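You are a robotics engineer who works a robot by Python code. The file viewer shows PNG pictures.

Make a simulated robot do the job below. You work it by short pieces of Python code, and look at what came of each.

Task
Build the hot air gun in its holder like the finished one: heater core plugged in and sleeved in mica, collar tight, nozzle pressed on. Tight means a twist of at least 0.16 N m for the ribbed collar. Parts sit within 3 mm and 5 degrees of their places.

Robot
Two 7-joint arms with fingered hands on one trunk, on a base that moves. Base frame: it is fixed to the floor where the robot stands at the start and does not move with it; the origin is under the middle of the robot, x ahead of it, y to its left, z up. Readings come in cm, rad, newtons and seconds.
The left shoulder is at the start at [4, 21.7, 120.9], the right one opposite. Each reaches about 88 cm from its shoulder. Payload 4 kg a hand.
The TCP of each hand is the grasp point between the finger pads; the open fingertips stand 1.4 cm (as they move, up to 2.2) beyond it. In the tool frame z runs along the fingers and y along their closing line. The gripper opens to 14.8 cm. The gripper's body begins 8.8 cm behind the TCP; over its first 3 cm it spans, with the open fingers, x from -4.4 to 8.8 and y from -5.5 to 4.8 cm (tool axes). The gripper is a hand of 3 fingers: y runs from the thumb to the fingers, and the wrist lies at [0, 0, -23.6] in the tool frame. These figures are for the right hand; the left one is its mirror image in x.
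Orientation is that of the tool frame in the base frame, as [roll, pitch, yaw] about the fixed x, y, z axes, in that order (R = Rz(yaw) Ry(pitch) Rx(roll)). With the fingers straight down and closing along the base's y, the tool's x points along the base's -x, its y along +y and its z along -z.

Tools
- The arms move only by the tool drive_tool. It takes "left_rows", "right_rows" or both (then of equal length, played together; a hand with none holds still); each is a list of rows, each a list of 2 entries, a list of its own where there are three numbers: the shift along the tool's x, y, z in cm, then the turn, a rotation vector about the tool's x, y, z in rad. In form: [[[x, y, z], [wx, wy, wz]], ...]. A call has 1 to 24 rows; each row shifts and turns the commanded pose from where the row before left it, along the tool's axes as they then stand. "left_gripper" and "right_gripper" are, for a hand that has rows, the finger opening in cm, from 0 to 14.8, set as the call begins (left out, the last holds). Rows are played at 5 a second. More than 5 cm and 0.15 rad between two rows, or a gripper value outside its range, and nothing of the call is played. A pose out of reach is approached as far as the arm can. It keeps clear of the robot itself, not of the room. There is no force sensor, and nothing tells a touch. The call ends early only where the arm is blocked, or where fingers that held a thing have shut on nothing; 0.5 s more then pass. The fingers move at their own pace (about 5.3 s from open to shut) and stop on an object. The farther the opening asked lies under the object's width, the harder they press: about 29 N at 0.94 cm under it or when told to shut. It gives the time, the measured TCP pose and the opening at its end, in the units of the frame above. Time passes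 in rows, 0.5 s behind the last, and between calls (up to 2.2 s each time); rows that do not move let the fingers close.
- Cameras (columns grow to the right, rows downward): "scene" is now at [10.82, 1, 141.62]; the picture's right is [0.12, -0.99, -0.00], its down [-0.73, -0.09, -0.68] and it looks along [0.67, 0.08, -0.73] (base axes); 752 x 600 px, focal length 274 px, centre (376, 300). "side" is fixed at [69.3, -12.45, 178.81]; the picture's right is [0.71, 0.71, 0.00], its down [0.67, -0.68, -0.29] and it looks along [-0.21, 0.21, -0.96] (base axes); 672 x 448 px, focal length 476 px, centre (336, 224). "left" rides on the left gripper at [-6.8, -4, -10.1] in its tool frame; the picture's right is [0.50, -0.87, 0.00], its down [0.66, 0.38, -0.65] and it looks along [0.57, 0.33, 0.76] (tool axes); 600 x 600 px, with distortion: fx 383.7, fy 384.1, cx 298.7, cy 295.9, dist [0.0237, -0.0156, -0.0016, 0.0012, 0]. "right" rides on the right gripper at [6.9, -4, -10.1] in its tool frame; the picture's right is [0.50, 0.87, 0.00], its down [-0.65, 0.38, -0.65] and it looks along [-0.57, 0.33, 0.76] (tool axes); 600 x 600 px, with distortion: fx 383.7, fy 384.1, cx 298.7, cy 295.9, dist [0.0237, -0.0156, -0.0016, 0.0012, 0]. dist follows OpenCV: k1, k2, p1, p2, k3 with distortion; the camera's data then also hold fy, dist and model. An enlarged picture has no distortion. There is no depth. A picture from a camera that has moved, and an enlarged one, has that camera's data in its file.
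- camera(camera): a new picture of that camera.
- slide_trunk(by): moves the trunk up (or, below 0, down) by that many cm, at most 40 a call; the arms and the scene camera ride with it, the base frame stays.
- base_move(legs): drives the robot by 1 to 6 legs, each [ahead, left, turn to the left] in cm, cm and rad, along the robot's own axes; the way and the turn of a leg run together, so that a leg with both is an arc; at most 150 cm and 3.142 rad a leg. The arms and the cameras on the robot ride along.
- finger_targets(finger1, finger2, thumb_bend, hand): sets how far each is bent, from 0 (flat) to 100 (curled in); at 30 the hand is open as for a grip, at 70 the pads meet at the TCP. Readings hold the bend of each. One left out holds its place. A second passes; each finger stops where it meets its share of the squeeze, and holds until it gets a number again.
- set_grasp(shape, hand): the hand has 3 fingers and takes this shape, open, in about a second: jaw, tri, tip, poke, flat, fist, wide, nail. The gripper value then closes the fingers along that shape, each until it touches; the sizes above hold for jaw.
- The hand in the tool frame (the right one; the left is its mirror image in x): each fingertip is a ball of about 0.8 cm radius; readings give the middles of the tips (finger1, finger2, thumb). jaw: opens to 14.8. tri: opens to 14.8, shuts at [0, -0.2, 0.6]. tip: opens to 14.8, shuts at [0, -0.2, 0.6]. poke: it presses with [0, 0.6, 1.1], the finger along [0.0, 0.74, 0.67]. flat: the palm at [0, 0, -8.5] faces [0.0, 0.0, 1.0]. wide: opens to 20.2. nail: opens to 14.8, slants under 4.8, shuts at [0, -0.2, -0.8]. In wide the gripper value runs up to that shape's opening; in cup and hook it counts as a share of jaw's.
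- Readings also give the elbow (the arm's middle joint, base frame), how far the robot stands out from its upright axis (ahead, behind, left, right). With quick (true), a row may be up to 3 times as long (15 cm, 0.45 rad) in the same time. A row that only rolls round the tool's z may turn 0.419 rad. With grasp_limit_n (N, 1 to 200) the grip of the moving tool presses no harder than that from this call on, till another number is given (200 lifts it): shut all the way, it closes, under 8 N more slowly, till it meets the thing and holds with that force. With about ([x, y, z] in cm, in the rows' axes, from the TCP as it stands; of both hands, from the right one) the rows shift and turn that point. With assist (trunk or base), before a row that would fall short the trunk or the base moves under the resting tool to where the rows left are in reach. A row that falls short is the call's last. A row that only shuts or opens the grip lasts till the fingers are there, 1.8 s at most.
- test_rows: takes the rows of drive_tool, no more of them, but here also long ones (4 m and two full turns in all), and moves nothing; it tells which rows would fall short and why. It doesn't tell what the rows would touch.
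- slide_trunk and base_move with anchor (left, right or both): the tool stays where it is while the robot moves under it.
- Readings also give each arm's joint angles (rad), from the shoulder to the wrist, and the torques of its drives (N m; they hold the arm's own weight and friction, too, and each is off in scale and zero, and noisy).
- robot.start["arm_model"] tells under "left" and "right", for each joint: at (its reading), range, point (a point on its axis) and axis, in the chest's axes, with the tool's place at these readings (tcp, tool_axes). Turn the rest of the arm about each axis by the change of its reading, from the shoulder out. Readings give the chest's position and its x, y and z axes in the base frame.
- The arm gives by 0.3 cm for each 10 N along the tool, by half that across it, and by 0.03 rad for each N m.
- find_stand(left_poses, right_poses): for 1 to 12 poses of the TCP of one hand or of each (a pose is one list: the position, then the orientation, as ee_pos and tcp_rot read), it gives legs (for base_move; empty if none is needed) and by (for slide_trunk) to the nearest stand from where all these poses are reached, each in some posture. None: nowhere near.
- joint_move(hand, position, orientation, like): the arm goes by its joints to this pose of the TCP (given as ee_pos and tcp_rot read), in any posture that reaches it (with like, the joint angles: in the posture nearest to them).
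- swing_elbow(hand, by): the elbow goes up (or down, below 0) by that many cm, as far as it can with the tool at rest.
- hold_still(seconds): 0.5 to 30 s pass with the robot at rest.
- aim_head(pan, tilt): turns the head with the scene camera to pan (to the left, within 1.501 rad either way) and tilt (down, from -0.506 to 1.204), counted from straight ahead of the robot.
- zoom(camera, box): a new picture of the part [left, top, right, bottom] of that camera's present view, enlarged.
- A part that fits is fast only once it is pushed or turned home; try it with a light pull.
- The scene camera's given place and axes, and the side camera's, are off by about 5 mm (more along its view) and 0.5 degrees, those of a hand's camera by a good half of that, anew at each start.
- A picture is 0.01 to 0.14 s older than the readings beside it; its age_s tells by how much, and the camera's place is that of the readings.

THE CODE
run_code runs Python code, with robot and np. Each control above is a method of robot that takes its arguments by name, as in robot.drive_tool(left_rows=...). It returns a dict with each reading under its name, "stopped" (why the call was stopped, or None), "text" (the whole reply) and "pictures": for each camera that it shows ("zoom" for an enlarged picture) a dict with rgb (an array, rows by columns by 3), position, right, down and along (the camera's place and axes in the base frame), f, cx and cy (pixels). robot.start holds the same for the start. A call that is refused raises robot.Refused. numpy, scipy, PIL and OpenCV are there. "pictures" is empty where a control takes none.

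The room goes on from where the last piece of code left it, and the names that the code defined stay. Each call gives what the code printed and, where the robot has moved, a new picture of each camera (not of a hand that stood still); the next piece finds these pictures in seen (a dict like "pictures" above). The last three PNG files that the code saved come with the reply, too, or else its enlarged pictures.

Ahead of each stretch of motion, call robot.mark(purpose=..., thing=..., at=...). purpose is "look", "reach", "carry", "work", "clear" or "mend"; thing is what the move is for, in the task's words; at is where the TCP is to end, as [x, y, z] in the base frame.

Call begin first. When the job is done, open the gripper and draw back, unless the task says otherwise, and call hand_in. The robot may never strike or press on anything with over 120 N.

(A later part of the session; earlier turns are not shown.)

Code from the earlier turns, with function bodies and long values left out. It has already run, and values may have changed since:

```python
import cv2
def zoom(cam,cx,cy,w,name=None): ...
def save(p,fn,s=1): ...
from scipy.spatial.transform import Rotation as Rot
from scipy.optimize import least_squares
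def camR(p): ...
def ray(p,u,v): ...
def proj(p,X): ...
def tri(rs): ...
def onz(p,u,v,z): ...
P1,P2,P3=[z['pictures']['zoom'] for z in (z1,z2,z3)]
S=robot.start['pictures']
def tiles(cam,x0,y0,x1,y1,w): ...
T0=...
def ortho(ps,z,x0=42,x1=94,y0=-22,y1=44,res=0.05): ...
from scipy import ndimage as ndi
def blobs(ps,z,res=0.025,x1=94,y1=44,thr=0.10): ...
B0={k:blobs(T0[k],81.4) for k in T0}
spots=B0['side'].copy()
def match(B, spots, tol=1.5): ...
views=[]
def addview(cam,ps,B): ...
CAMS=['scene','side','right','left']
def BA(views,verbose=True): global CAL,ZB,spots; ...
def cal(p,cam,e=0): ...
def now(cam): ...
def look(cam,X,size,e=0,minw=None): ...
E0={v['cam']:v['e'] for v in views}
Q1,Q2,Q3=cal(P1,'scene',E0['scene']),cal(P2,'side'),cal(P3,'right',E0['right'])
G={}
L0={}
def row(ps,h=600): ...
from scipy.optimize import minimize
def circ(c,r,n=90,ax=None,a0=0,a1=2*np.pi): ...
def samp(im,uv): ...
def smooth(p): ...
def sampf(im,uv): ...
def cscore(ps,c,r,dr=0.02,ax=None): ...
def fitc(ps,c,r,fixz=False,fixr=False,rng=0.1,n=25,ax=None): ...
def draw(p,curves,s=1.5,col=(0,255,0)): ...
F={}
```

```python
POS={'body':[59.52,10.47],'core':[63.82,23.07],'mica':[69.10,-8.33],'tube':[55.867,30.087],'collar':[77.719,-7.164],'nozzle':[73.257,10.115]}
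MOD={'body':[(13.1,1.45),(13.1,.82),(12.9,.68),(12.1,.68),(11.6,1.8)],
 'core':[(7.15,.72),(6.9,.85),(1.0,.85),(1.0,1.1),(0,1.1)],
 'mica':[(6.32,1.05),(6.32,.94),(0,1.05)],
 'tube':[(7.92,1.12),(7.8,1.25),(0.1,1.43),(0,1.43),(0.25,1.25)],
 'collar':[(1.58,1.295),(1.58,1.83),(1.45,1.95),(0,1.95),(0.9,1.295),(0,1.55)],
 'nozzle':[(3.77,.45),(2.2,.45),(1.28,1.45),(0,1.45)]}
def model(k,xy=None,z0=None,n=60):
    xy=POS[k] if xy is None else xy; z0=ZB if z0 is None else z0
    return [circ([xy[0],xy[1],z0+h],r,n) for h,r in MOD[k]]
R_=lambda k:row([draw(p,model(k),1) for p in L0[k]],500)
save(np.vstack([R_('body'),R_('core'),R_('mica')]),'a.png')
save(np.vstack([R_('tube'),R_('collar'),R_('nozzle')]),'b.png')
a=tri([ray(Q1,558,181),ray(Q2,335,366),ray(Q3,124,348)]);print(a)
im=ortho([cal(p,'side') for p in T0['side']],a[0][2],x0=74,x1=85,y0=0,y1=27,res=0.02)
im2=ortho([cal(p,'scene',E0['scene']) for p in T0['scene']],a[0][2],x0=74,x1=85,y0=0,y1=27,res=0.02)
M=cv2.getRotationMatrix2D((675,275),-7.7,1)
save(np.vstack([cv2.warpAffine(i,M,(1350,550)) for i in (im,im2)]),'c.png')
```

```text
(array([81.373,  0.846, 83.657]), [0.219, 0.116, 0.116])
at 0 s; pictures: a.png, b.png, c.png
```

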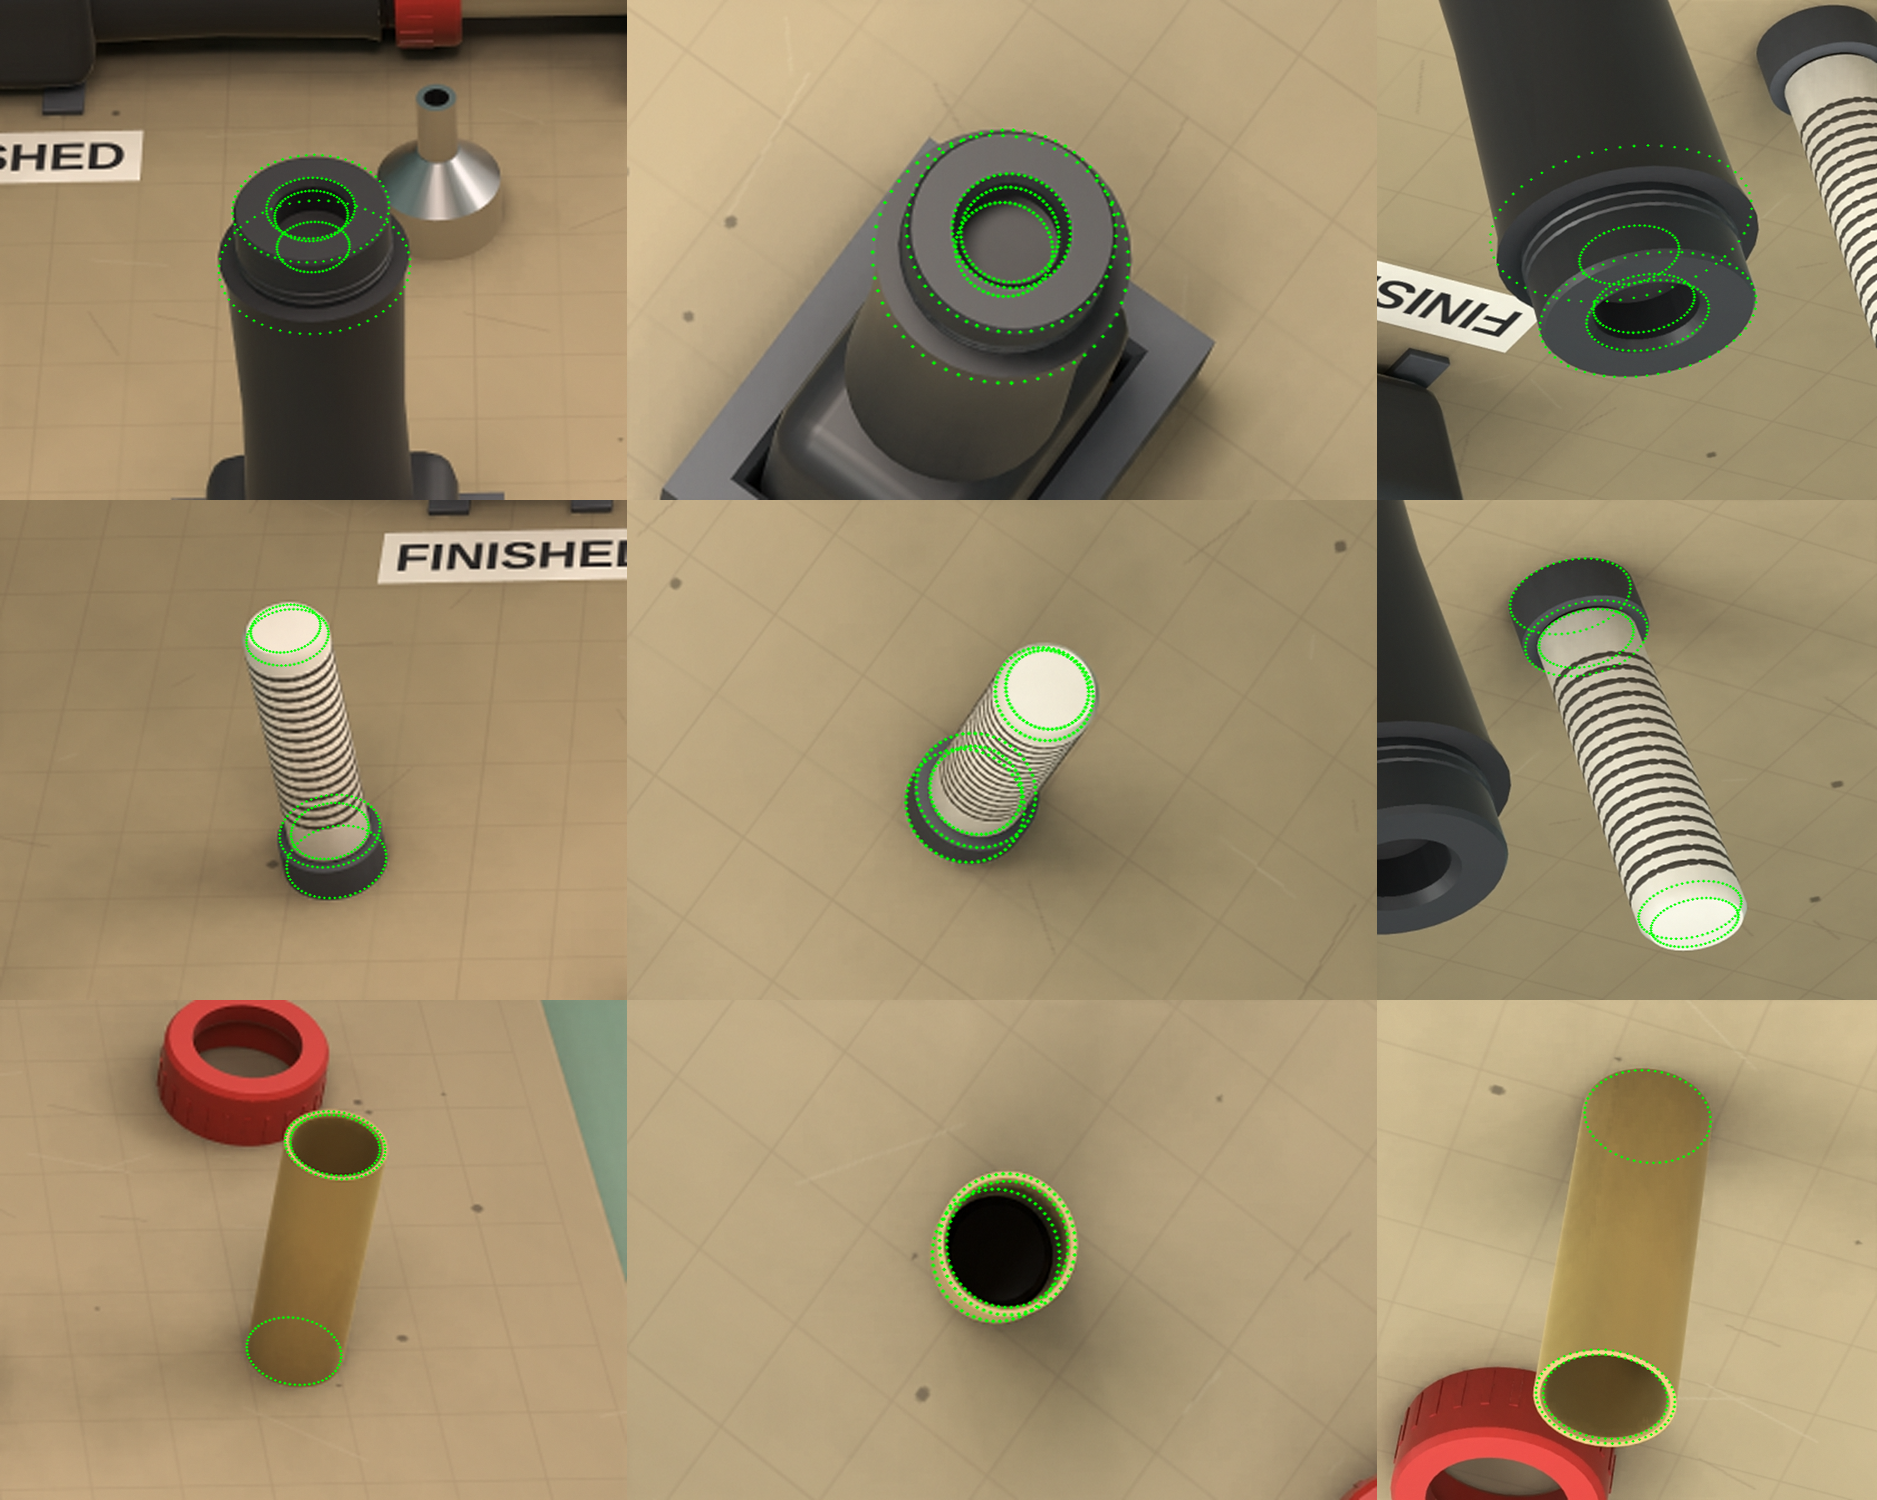

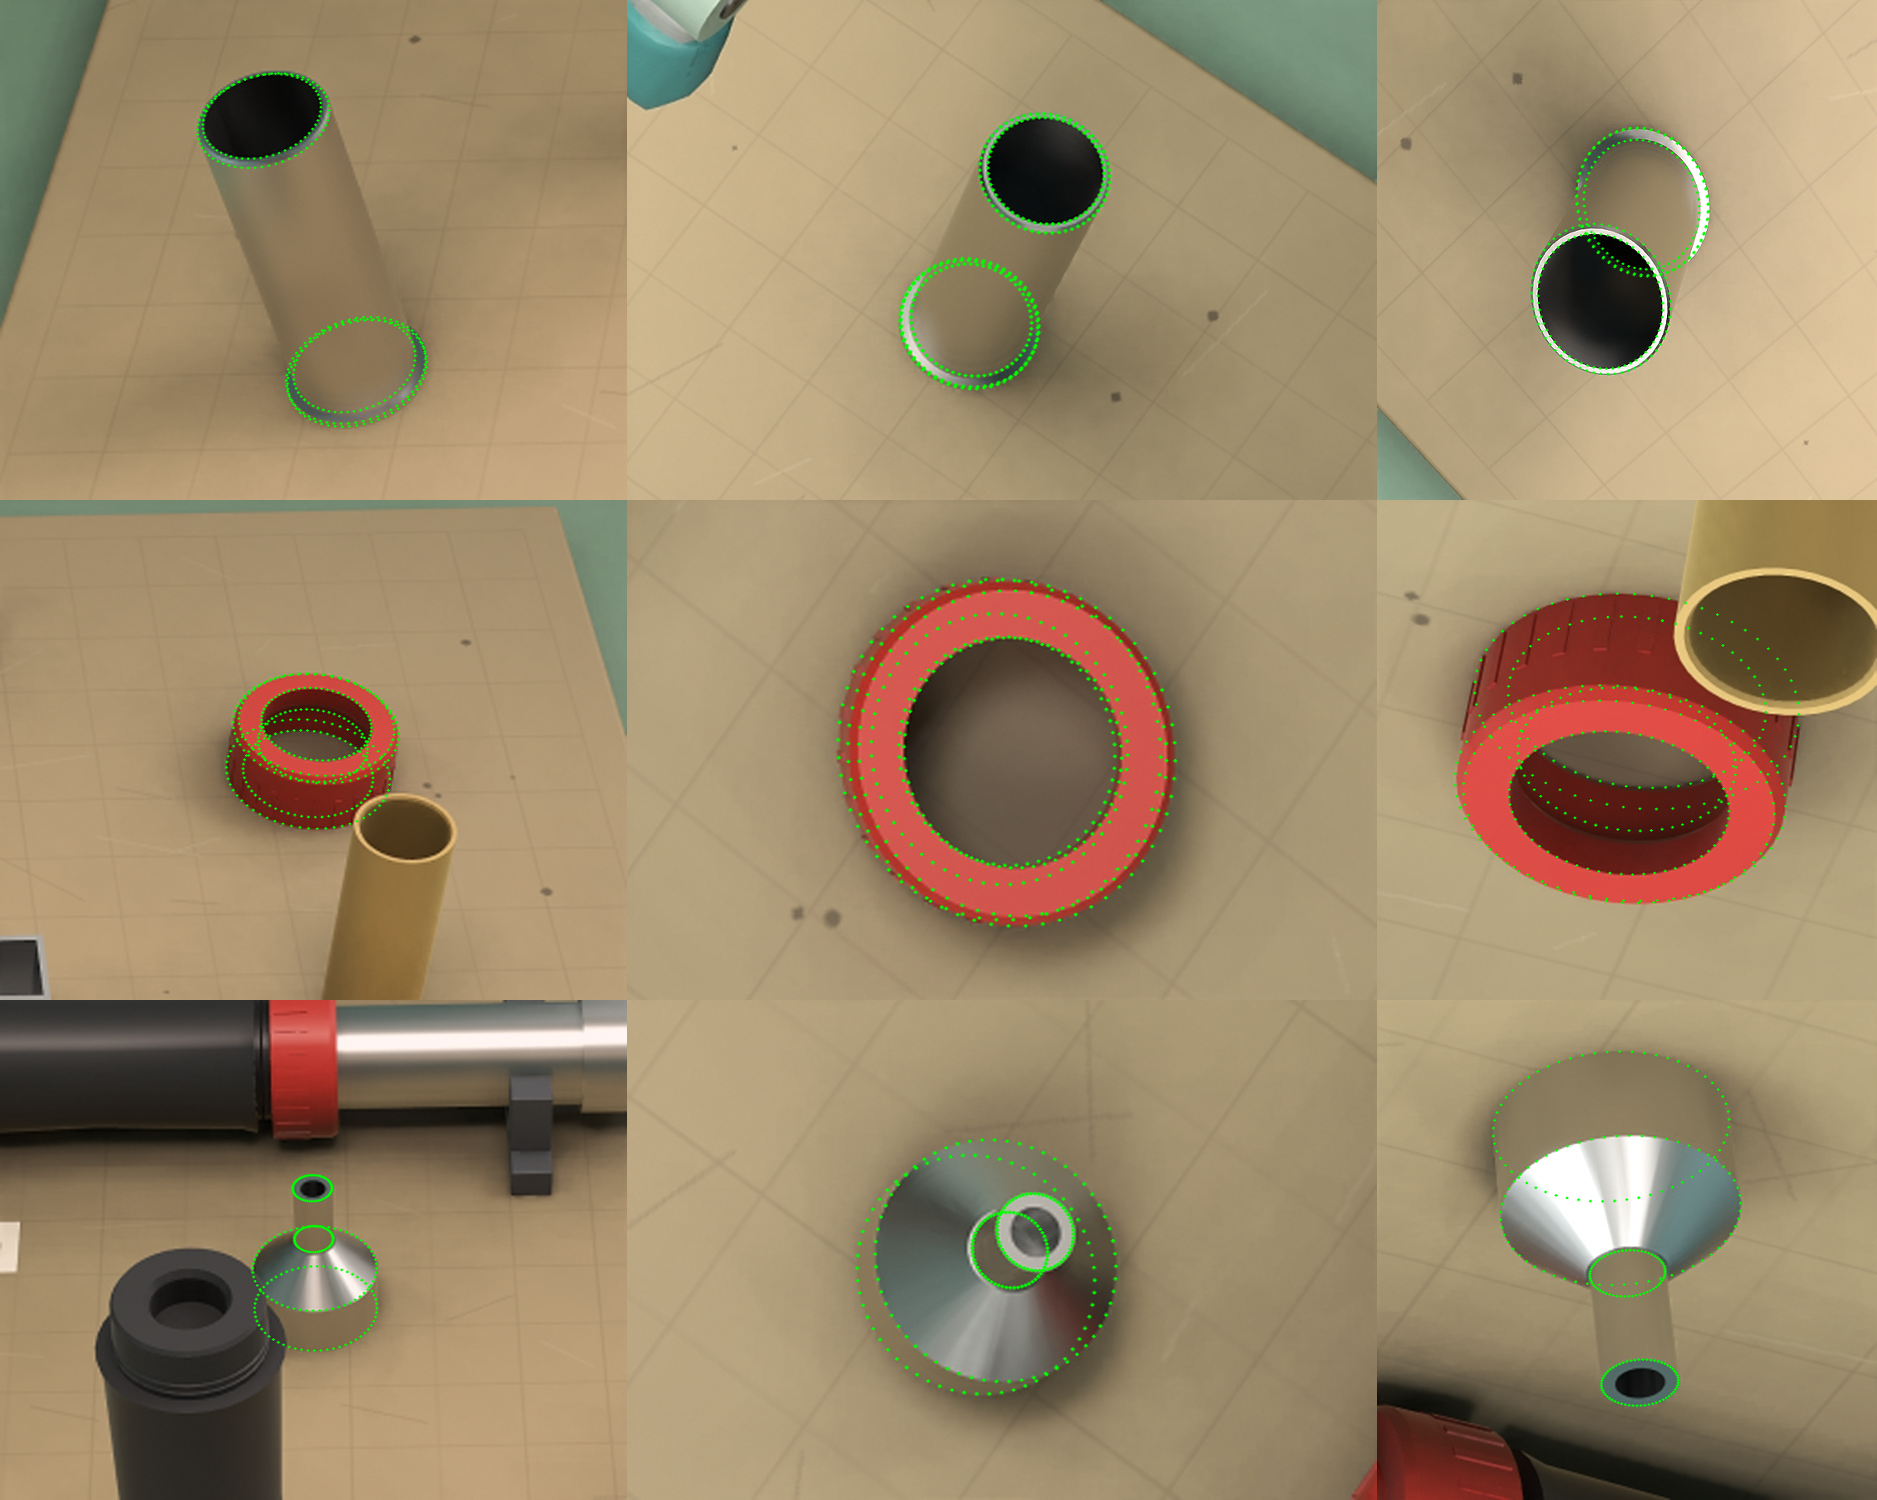

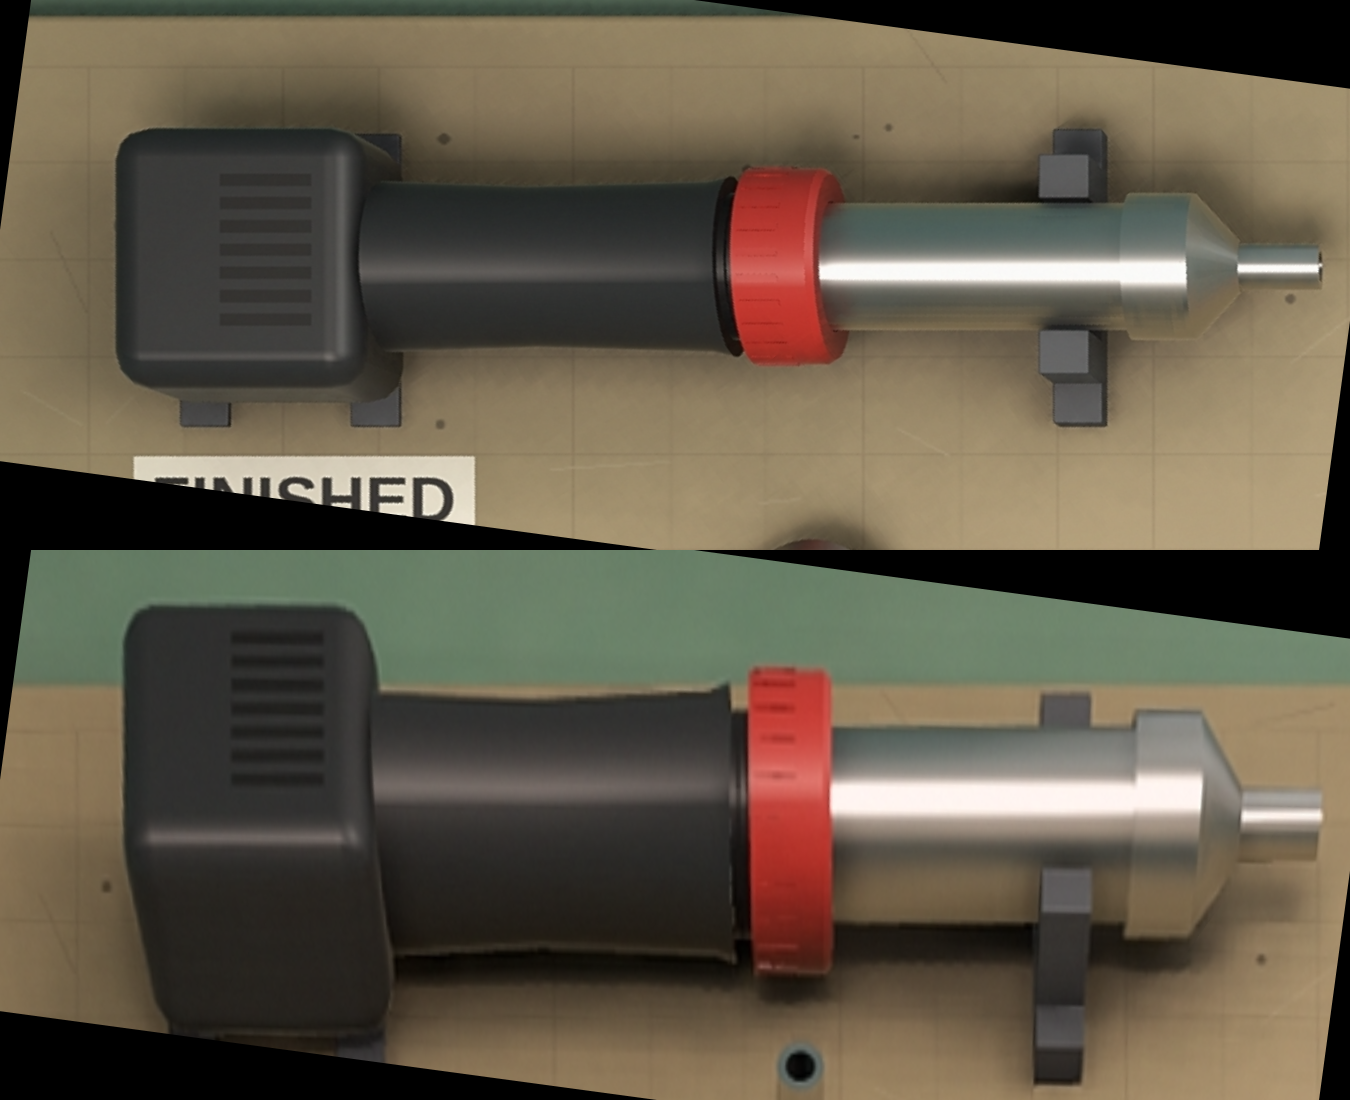

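```python
ST=robot.start
def pose(h,st=None):
    st=ST if st is None else st
    return np.array(st[h+'_ee_pos'],float),Rot.from_euler('xyz',st[h+'_tcp_rot']).as_matrix()
def Rdown(yaw): return Rot.from_euler('z',yaw).as_matrix()@np.diag([-1.,1,-1])
def tips(h,st=None):
    st=ST if st is None else st
    p,R=pose(h,st); return p+np.array(st[h+'_fingertips'])@R.T
def ballcirc(p,c,r=0.8): return circ(c,r,30,ax=np.array(c)-p['position'])
ims=[]
for h in ('left','right'):
    p,R=pose(h); r_=[]
    for cam in ('scene','side'):
        q=look(cam,p+[0,0,5],22,E0[cam]); r_.append(draw(q,[ballcirc(q,t) for t in tips(h)],1))
    q=cal(S[h],h,E0[h]); r_.append(draw(q,[ballcirc(q,t) for t in tips(h)],1))
    ims.append(row(r_,520))
save(np.vstack(ims),'a.png')
qs=cal(S['side'],'side')
for z in (0,10,20,30): print('base rim',z,onz(qs,299,215,z),onz(qs,280,262,z))
ql=cal(S['left'],'left')
for z in (0,10,20,30): print('base rim L',z,onz(ql,379,160,z),onz(ql,384,120,z))
qc=cal(S['scene'],'scene'); print('table edge',onz(qc,126,355,ZB-1),onz(qc,601,346,ZB-1))
def P6(p,yaw): return list(map(float,p))+list(map(float,Rot.from_matrix(Rdown(yaw)).as_euler('xyz')))
print(robot.find_stand(left_poses=[P6([63.8,23,88],-.7),P6([55.9,30,89],-.7),P6([59.5,10.5,111],-.7),P6([73.3,10.1,83],-.7)],
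      right_poses=[P6([69.1,-8.3,87],1.5),P6([77.7,-7.2,83],1.5),P6([59.5,10.5,109],1.5),P6([59.5,10.5,95],1.5)]))
```

```text
base rim 0 [16.812 20.093  0.   ] [25.372  1.793 -0.   ]
base rim 10 [19.731 18.293 10.   ] [27.812  1.018 10.   ]
base rim 20 [22.649 16.494 20.   ] [30.251  0.244 20.   ]
base rim 30 [25.568 14.694 30.   ] [32.69  -0.531 30.   ]
base rim L 0 [ 6.925 24.057  0.   ] [17.295 18.318  0.   ]
base rim L 10 [11.381 23.922 10.   ] [20.887 18.661 10.   ]
base rim L 20 [15.837 23.788 20.   ] [24.479 19.005 20.   ]
base rim L 30 [20.293 23.654 30.   ] [28.072 19.349 30.   ]
table edge [40.183 69.403 80.498] [ 56.418 -51.541  80.498]
{'stopped': None, 'text': 'legs: [[15.0, 7.5, 0.0]]\nby: -10.0', 'legs': [[15.0, 7.5, 0.0]], 'by': -10.0, 'pictures': {}}
at 0 s; pictures: scene, side, a.png
```

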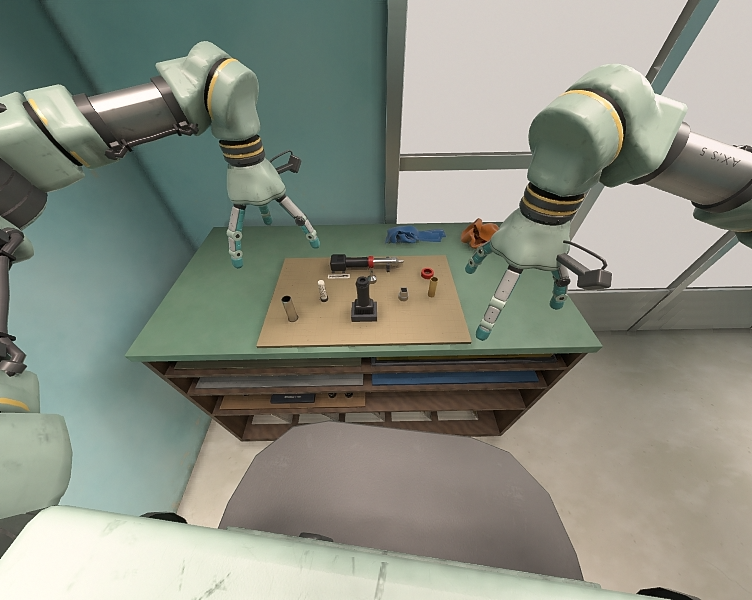

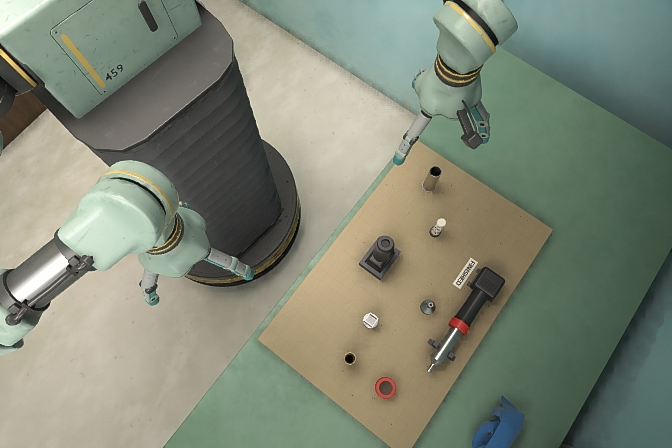

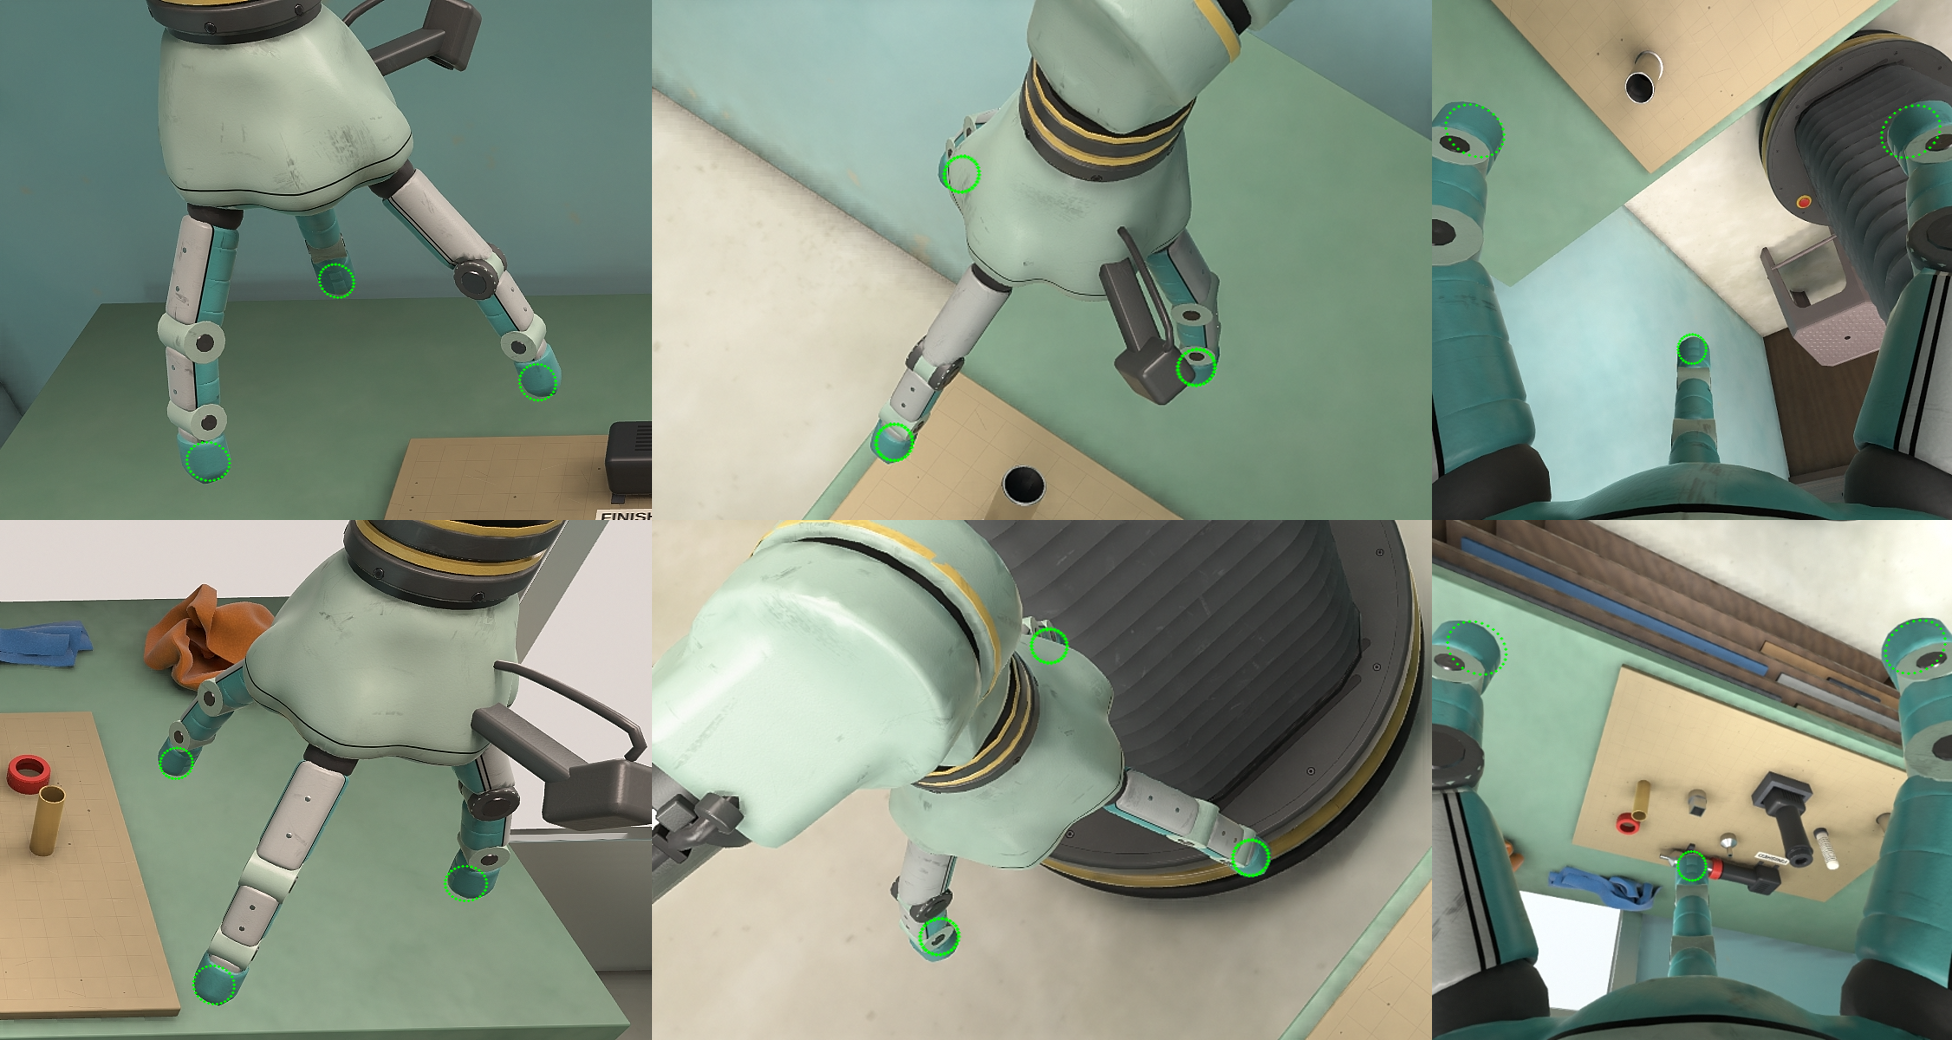

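```python
LOG=[]
def upd(r,show=('left','right')):
    global ST
    ST=r; LOG.append({k:v for k,v in r.items() if k not in('pictures','text')})
    print('t',r['clock'],'stopped',r['stopped'])
    for h in show:
        print(h,r[h+'_ee_pos'],r[h+'_tcp_rot'],'w',r[h+'_gripper_width'],'bend',r[h+'_bend'],'\n  tips',r[h+'_fingertips'],'\n  q',r[h+'_joint angles'],'tau',r[h+'_joint torques'])
    return r
robot.mark(purpose='reach',thing='heater core',at=[70,29.6,109.6])
r=upd(robot.base_move(legs=[[16.6,3.0,0.0]]))
print(r['text'])
```

```text
t 2.5 stopped None
left [69.8, 29.6, 109.71] [3.141, -0.002, -3.141] w 14.76 bend [30.0, 30.0, 30.0] 
  tips [[-7.14, 4.13, 0.56], [7.03, 4.09, 0.53], [0.01, -8.18, 0.63]] 
  q [1.909, 0.745, -1.707, 1.552, -2.018, 2.054, -1.461] tau [16.11, -2.25, 6.91, -1.97, -0.09, 0.08, -0.18]
right [59.06, -12.35, 108.92] [3.14, -0.002, 3.141] w 14.79 bend [30.0, 30.0, 30.0] 
  tips [[7.09, 4.13, 0.57], [-7.16, 4.06, 0.65], [-0.01, -8.13, 0.58]] 
  q [1.7, 0.648, -1.333, 2.009, -2.166, 2.274, 2.147] tau [15.82, -1.48, 4.48, -4.02, -0.14, -0.05, -0.16]
clock: 2.5
left_ee_pos: [69.8, 29.6, 109.71]
left_tcp_rot: [3.141, -0.002, -3.141]
left_gripper_width: 14.76
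left_shape: jaw
left_bend: [30.0, 30.0, 30.0]
left_fingertips: [[-7.14, 4.13, 0.56], [7.03, 4.09, 0.53], [0.01, -8.18, 0.63]]
left_joint angles: [1.909, 0.745, -1.707, 1.552, -2.018, 2.054, -1.461]
left_joint torques: [16.11, -2.25, 6.91, -1.97, -0.09, 0.08, -0.18]
left_elbow: [48.03, 47.24, 130.06]
right_ee_pos: [59.06, -12.35, 108.92]
right_tcp_rot: [3.14, -0.002, 3.141]
right_gripper_width: 14.79
right_shape: jaw
right_bend: [30.0, 30.0, 30.0]
right_fingertips: [[7.09, 4.13, 0.57], [-7.16, 4.06, 0.65], [-0.01, -8.13, 0.58]]
right_joint angles: [1.7, 0.648, -1.333, 2.009, -2.166, 2.274, 2.147]
right_joint torques: [15.82, -1.48, 4.48, -4.02, -0.14, -0.05, -0.16]
right_elbow: [51.16, -38.37, 125.74]
trunk travel left (down, up): [-38.0, 12.6]
robot x, y, heading: [16.53, 2.89, -0.002]
stands out: [62.6, 27.6, 51.5, 48.3]
chest position: [17.18, 3.01, 120.92]
chest axes: [[1.0, 0.0001, -0.004], [-0.0001, 1.0, -0.0003], [0.004, 0.0003, 1.0]]
head pan, tilt: [0.117, 0.82]
at 3 s; pictures: scene, right, left, side
```

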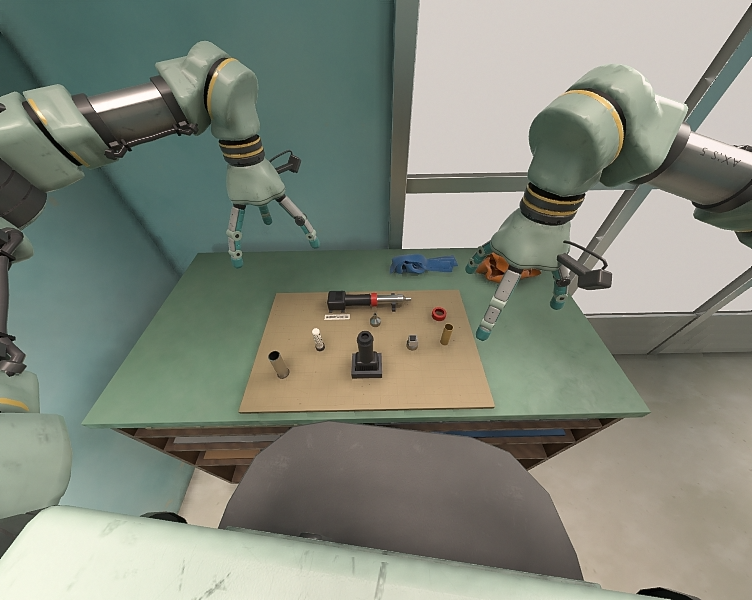

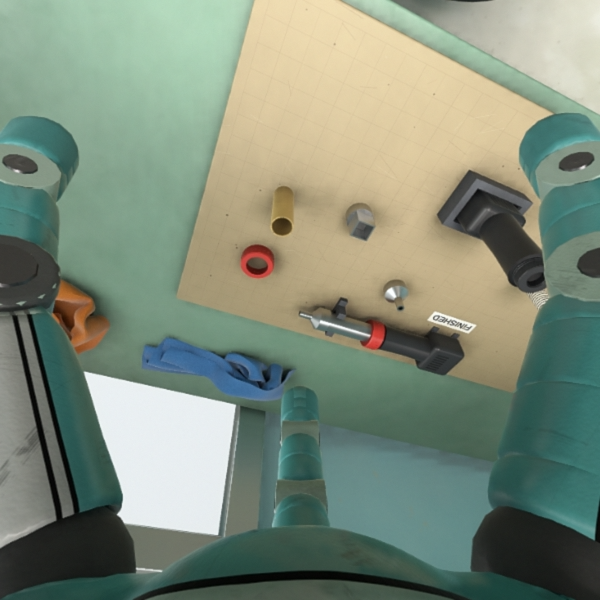

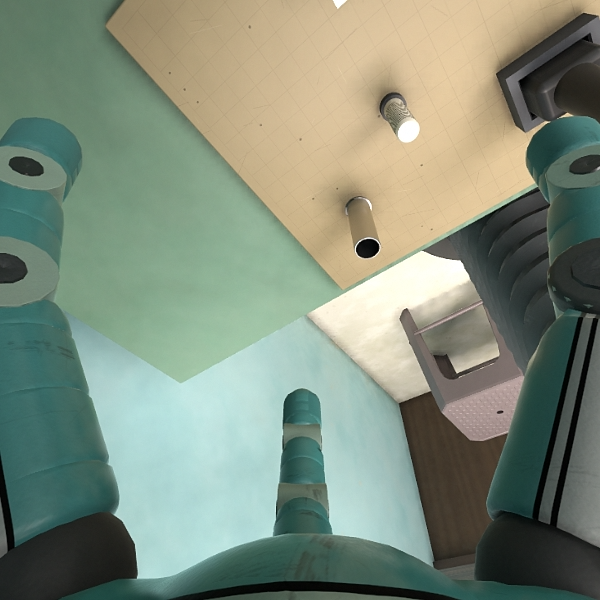

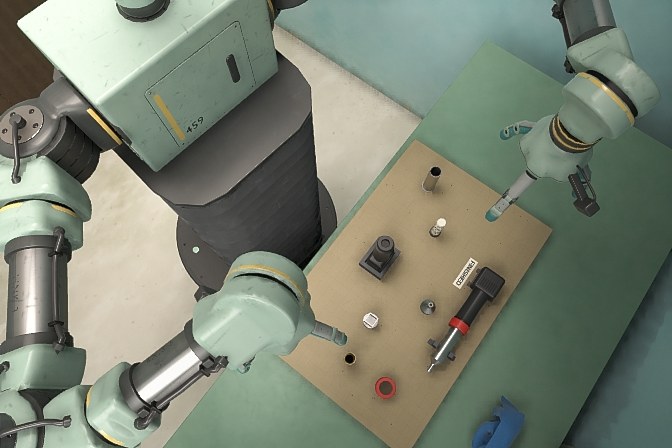

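```python
SZ={'scene':(752,600),'side':(672,448),'left':(600,600),'right':(600,600)}
def boardview(cam):
    raw=now(cam); p=cal(raw,cam); W,H=SZ[cam]
    c=(spots-p['position'])@camR(p)
    uv=proj(p,spots); ok=(uv[:,0]>4)&(uv[:,0]<W-4)&(uv[:,1]>4)&(uv[:,1]<H-4)&(c[:,2]>0)&(np.hypot(c[:,0],c[:,1])<1.3*c[:,2])
    w={'scene':120,'side':112}.get(cam,200); h=w*H/W
    pts=uv[ok]; ps=[]
    while len(pts):
        best=None
        for a in pts[:,0]:
            for b in pts[:,1]:
                x0=np.clip(a-0.08*w,0,W-w); y0=np.clip(b-0.08*h,0,H-h)
                m=(pts[:,0]>=min(a,x0+0.07*w))&((pts[:,0]<x0+0.93*w)|(x0>=W-w))&(pts[:,1]>=min(b,y0+0.07*h))&((pts[:,1]<y0+0.93*h)|(y0>=H-h))
                if best is None or m.sum()>best[0].sum(): best=(m,x0,y0)
        m,x0,y0=best; ps.append(cal(zoom(cam,float(x0+w/2),float(y0+h/2),w),cam)); pts=pts[~m]
    if not ps: return None
    B=blobs(ps,ZB)
    if len(B)==0: return None
    m=match(B,spots,0.8)
    if len(m)==0: return None
    q=ps[0]; c=(B[[i for i,j in m]]-q['position'])@camR(q)
    return dict(cam=cam,R=camR(raw),o=np.array(raw['position'],float),xy=c[:,:2]/c[:,2:],idx=np.array([j for i,j in m]),t=ST['clock'])
import inspect
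def BA(views,verbose=True):
    global CAL,ZB,spots
    n=len(spots); nv=len(views)
    def unpack(x):
        return x[:24].reshape(4,6),x[24],x[25:25+2*n].reshape(n,2),x[25+2*n:].reshape(nv,6)
    def res(x):
        C,zb,sp,V=unpack(x); X=np.c_[sp,np.full(n,zb)]; r=[]
        cs=np.array([C[CAMS.index(v['cam'])] for v in views])+V; Rs=Rot.from_rotvec(cs[:,3:]).as_matrix()
        for v,e,c,dR in zip(views,V,cs,Rs):
            R=v['R']@dR; o=v['o']+v['R']@c[:3]
            q=(X[v['idx']]-o)@R
            r.append(((q[:,:2]/q[:,2:]-v['xy'])*q[:,2:]/0.006).ravel())
            r.append(e/(np.array([.06]*3+[.001]*3) if v['cam']!='side' else 1e-5))
        r.append((C[:2]/np.array([.4,.4,.7,.006,.006,.006])).ravel()); r.append((C[2:]/np.array([.2,.2,.35,.0035,.0035,.0035])).ravel())
        r.append((sp-spots[:,:2]).ravel()/50)
        return np.concatenate(r)
    x0=np.r_[np.concatenate([CAL[k] for k in CAMS]),ZB,spots[:,:2].ravel(),np.concatenate([v.get('e',np.zeros(6)) for v in views])]
    s=least_squares(res,x0,x_scale='jac',loss='soft_l1',f_scale=2.5)
    C,zb,sp,V=unpack(s.x); CAL=dict(zip(CAMS,C)); ZB=zb; old=spots; spots=np.c_[sp,np.full(n,zb)]
    for v,e in zip(views,V): v['e']=e
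    cov=np.linalg.inv(s.jac.T@s.jac); sd=np.sqrt(np.diag(cov))
    M=np.linalg.lstsq(np.c_[old[:,:2],np.ones(n)],sp,rcond=None)[0]
    for k in POS: POS[k]=np.r_[POS[k],1]@M
    if verbose:
        print('zb',zb,sd[24],'spot sd',sd[25:27],'rms',np.sqrt(np.mean(s.fun**2)),np.abs(s.fun).max(),'shift',(spots-old).mean(0))
        for k in CAMS: print(k,CAL[k][:3],np.degrees(CAL[k][3:]))
        for v in views[-4:]: print(v['cam'],len(v['idx']),v['e'][:3],v['e'][3:]*1000)
        print(POS)
for cam in ('scene','left','right'): views.append(boardview(cam))
BA(views)
def rel(p0,R0,p1,R1): return [list(map(float,R0.T@(np.array(p1)-p0))),list(map(float,Rot.from_matrix(R0.T@R1).as_rotvec()))]
def test(h,wps):
    p,R=pose(h); rows=[]
    for q,y in wps:
        R1=Rdown(y); rows.append(rel(p,R,q,R1)); p,R=np.array(q,float),R1
    print(robot.test_rows(**{h+'_rows':rows})['text'])
test('left',[([63.8,23,94],-.6),([63.8,23,86],-.6),([63.8,23,102],-.6),([59.5,10.5,102],-.6),([59.5,10.5,98],-.6),([59.5,10.5,105],-.6),([55.9,30,100],-.6),([55.9,30,88],-.6),([55.9,30,110],-.6),([59.5,10.5,110],-.6),([73.3,10.1,100],-.6),([73.3,10.1,83],-.6)])
test('right',[([69.1,-8.3,94],1.6),([69.1,-8.3,87],1.6),([69.1,-8.3,108],1.6),([59.5,10.5,108],1.6),([59.5,10.5,100],1.6),([77.7,-7.2,100],1.6),([77.7,-7.2,83],3.7),([59.5,10.5,106],3.7),([59.5,10.5,95],3.7),([59.5,10.5,95],1.5),([59.5,10.5,95],-.5)])
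```

```text
zb 81.45738542704702 0.2044262980657097 spot sd [0.168 0.153] rms 1.704770418415131 27.6425734696901 shift [ 0.021  0.026 -0.041]
scene [0.092 0.37  0.547] [-0.159 -0.422  0.373]
side [ 0.051 -0.447  0.444] [ 0.271  0.12  -0.035]
right [ 0.015  0.027 -0.224] [-0.086  0.176  0.198]
left [-0.014 -0.093 -0.366] [ 0.06  -0.141 -0.127]
left 6 [-0.022 -0.021  0.012] [ 0.187  0.006 -0.374]
scene 30 [-0.033  0.016 -0.005] [-0.101  0.011  0.038]
left 11 [ 0.021  0.013 -0.022] [-0.102 -0.2    0.194]
right 19 [ 0.005  0.05  -0.057] [ 0.018  0.725 -0.351]
{'body': array([59.541, 10.498]), 'core': array([63.845, 23.096]), 'mica': array([69.114, -8.303]), 'tube': array([55.895, 30.115]), 'collar': array([77.733, -7.14 ]), 'nozzle': array([73.277, 10.139])}
every row is in reach
left fingertips at the last pose, as now bent (base frame): [[81.4, 9.3, 82.6], [69.7, 17.3, 82.6], [68.6, 3.2, 82.6]]
every row is in reach
right fingertips at the last pose, as now bent (base frame): [[55.2, 17.4, 94.5], [67.7, 10.6, 94.5], [55.5, 3.2, 94.5]]
at 3 s; pictures: scene, side, 118_zoom.png, 119_zoom.png, 120_zoom.png
```

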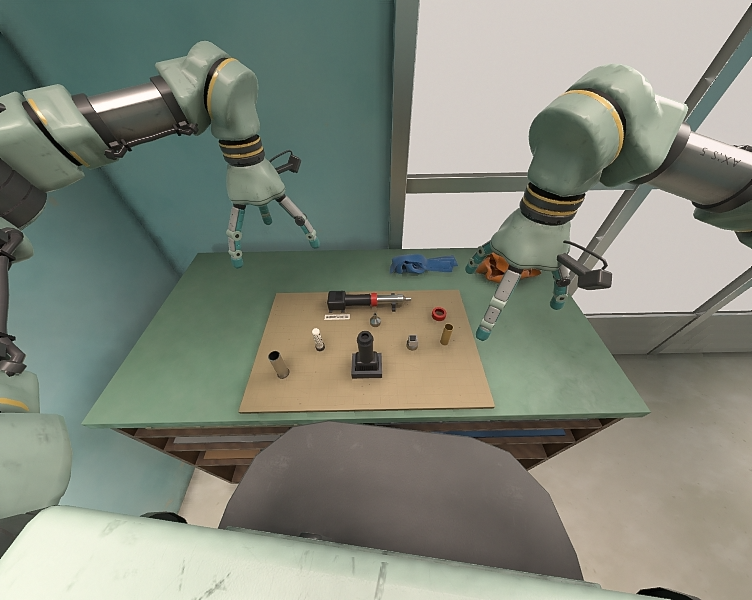

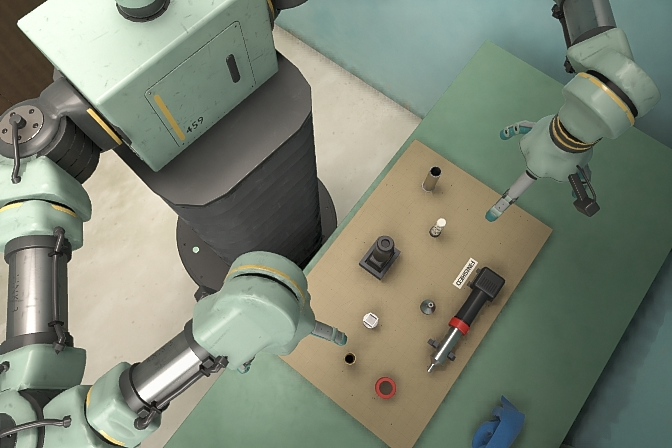

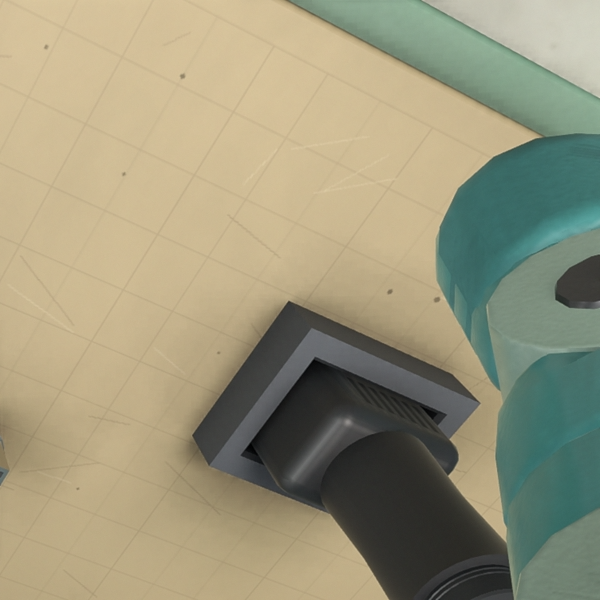

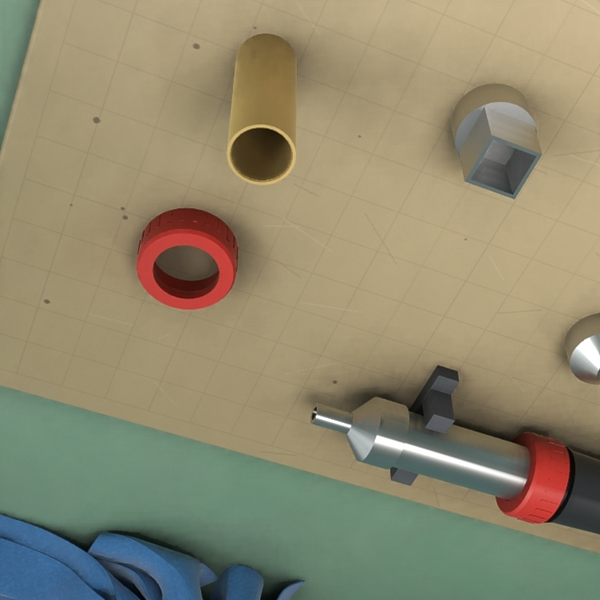

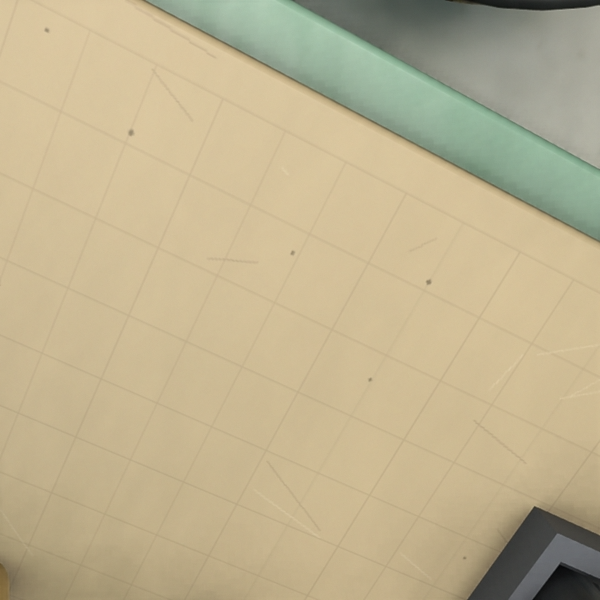

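```python
def prune(th=0.04):
    for v in views:
        c=CAL[v['cam']]+v['e']; R=v['R']@Rot.from_rotvec(c[3:]).as_matrix(); o=v['o']+v['R']@c[:3]
        q=(spots[v['idx']]-o)@R; e=np.linalg.norm((q[:,:2]/q[:,2:]-v['xy'])*q[:,2:],axis=1)
        if (e>th).any(): print('prune',v['cam'],v['idx'][e>th],e[e>th])
        v['idx']=v['idx'][e<=th]; v['xy']=v['xy'][e<=th]
prune(); BA(views)
CMD={h:pose(h) for h in ('left','right')}
from scipy.spatial.transform import Slerp
def ease(n): 
    t=np.arange(1,n+1)/n; return 0.35*t+0.65*(t*t*(3-2*t))
def plan(h,pts,R1=None,n=10,cut=2.0,lin=False,rspan=(0,1)):
    p0,R0=CMD[h]; R1=R0 if R1 is None else R1
    P=[p0]+[np.array(q,float) for q in pts]; D=[P[0]]
    for a,b,c in zip(P,P[1:],P[2:]):
        k=min(cut,0.5*np.linalg.norm(b-a),0.5*np.linalg.norm(c-b))
        s=b+(a-b)*k/max(np.linalg.norm(a-b),1e-9); e=b+(c-b)*k/max(np.linalg.norm(c-b),1e-9)
        D+=[(1-t)**2*s+2*t*(1-t)*b+t*t*e for t in np.linspace(0,1,9)]
    D=np.array(D+[P[-1]]); L=np.r_[0,np.cumsum(np.linalg.norm(np.diff(D,axis=0),axis=1)+1e-9)]
    u=np.arange(1,n+1)/n if lin else ease(n)
    w=Rot.from_matrix(R0.T@R1).as_rotvec()
    return [(np.array([np.interp(s*L[-1],L,D[:,k]) for k in range(3)]),R0@Rot.from_rotvec(w*np.clip((s-rspan[0])/(rspan[1]-rspan[0]),0,1)).as_matrix()) for s in u]
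def play(plans,**kw):
    args=dict(kw); new={}
    for h,pl in plans.items():
        p,R=CMD[h]; rows=[]
        for q,R1 in pl: rows.append(rel(p,R,q,R1)); p,R=q,R1
        args[h+'_rows']=rows; new[h]=(p,R)
    r=robot.drive_tool(**args); CMD.update(new); upd(r,tuple(plans))
    for h in plans:
        p,R=pose(h); print('  err',h,p-CMD[h][0],Rot.from_matrix(R@CMD[h][1].T).as_rotvec(),'chest',r['chest position'])
    if r['stopped']: print(r['text'])
    return r
tg=[*POS['core'],92.5]
robot.mark(purpose='reach',thing='heater core',at=list(map(float,tg)))
r=play({'left':plan('left',[[64.3,23.6,99],tg],Rdown(-0.6),n=17,cut=4)},left_gripper=4.0)
```

```text
prune right [34] [0.215]
zb 81.42254630444258 0.2047405668366302 spot sd [0.168 0.153] rms 0.36494110128313334 1.6666403452954295 shift [-0.001  0.009 -0.035]
scene [0.087 0.381 0.511] [-0.165 -0.422  0.373]
side [ 0.043 -0.444  0.403] [ 0.275  0.121 -0.036]
right [ 0.004  0.019 -0.237] [-0.071  0.185  0.199]
left [-0.03  -0.092 -0.357] [ 0.056 -0.141 -0.128]
left 6 [-0.02  -0.019  0.014] [ 0.149  0.027 -0.363]
scene 30 [-0.034  0.011  0.   ] [-0.117  0.011  0.038]
left 11 [ 0.017  0.01  -0.024] [-0.07  -0.221  0.183]
right 18 [-0.002  0.064 -0.055] [ 0.239  0.821 -0.331]
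{'body': array([59.535, 10.507]), 'core': array([63.842, 23.115]), 'mica': array([69.116, -8.31 ]), 'tube': array([55.886, 30.139]), 'collar': array([77.741, -7.146]), 'nozzle': array([73.281, 10.147])}
t 7.1 stopped None
left [63.8, 22.93, 92.59] [-3.137, -0.002, 2.541] w 3.9 bend [59.0, 59.0, 59.0] 
  tips [[-2.39, 1.4, 0.68], [2.41, 1.42, 0.57], [-0.04, -2.72, 0.58]] 
  q [1.59, 0.735, -1.744, 1.899, -2.126, 1.696, -1.52] tau [16.37, -1.11, 6.99, -0.17, -0.07, 0.13, -0.06]
  err left [-0.042 -0.185  0.09 ] [-0.003  0.004 -0.001] chest [17.24, 2.95, 120.84]
at 7 s; pictures: scene, left, side
```

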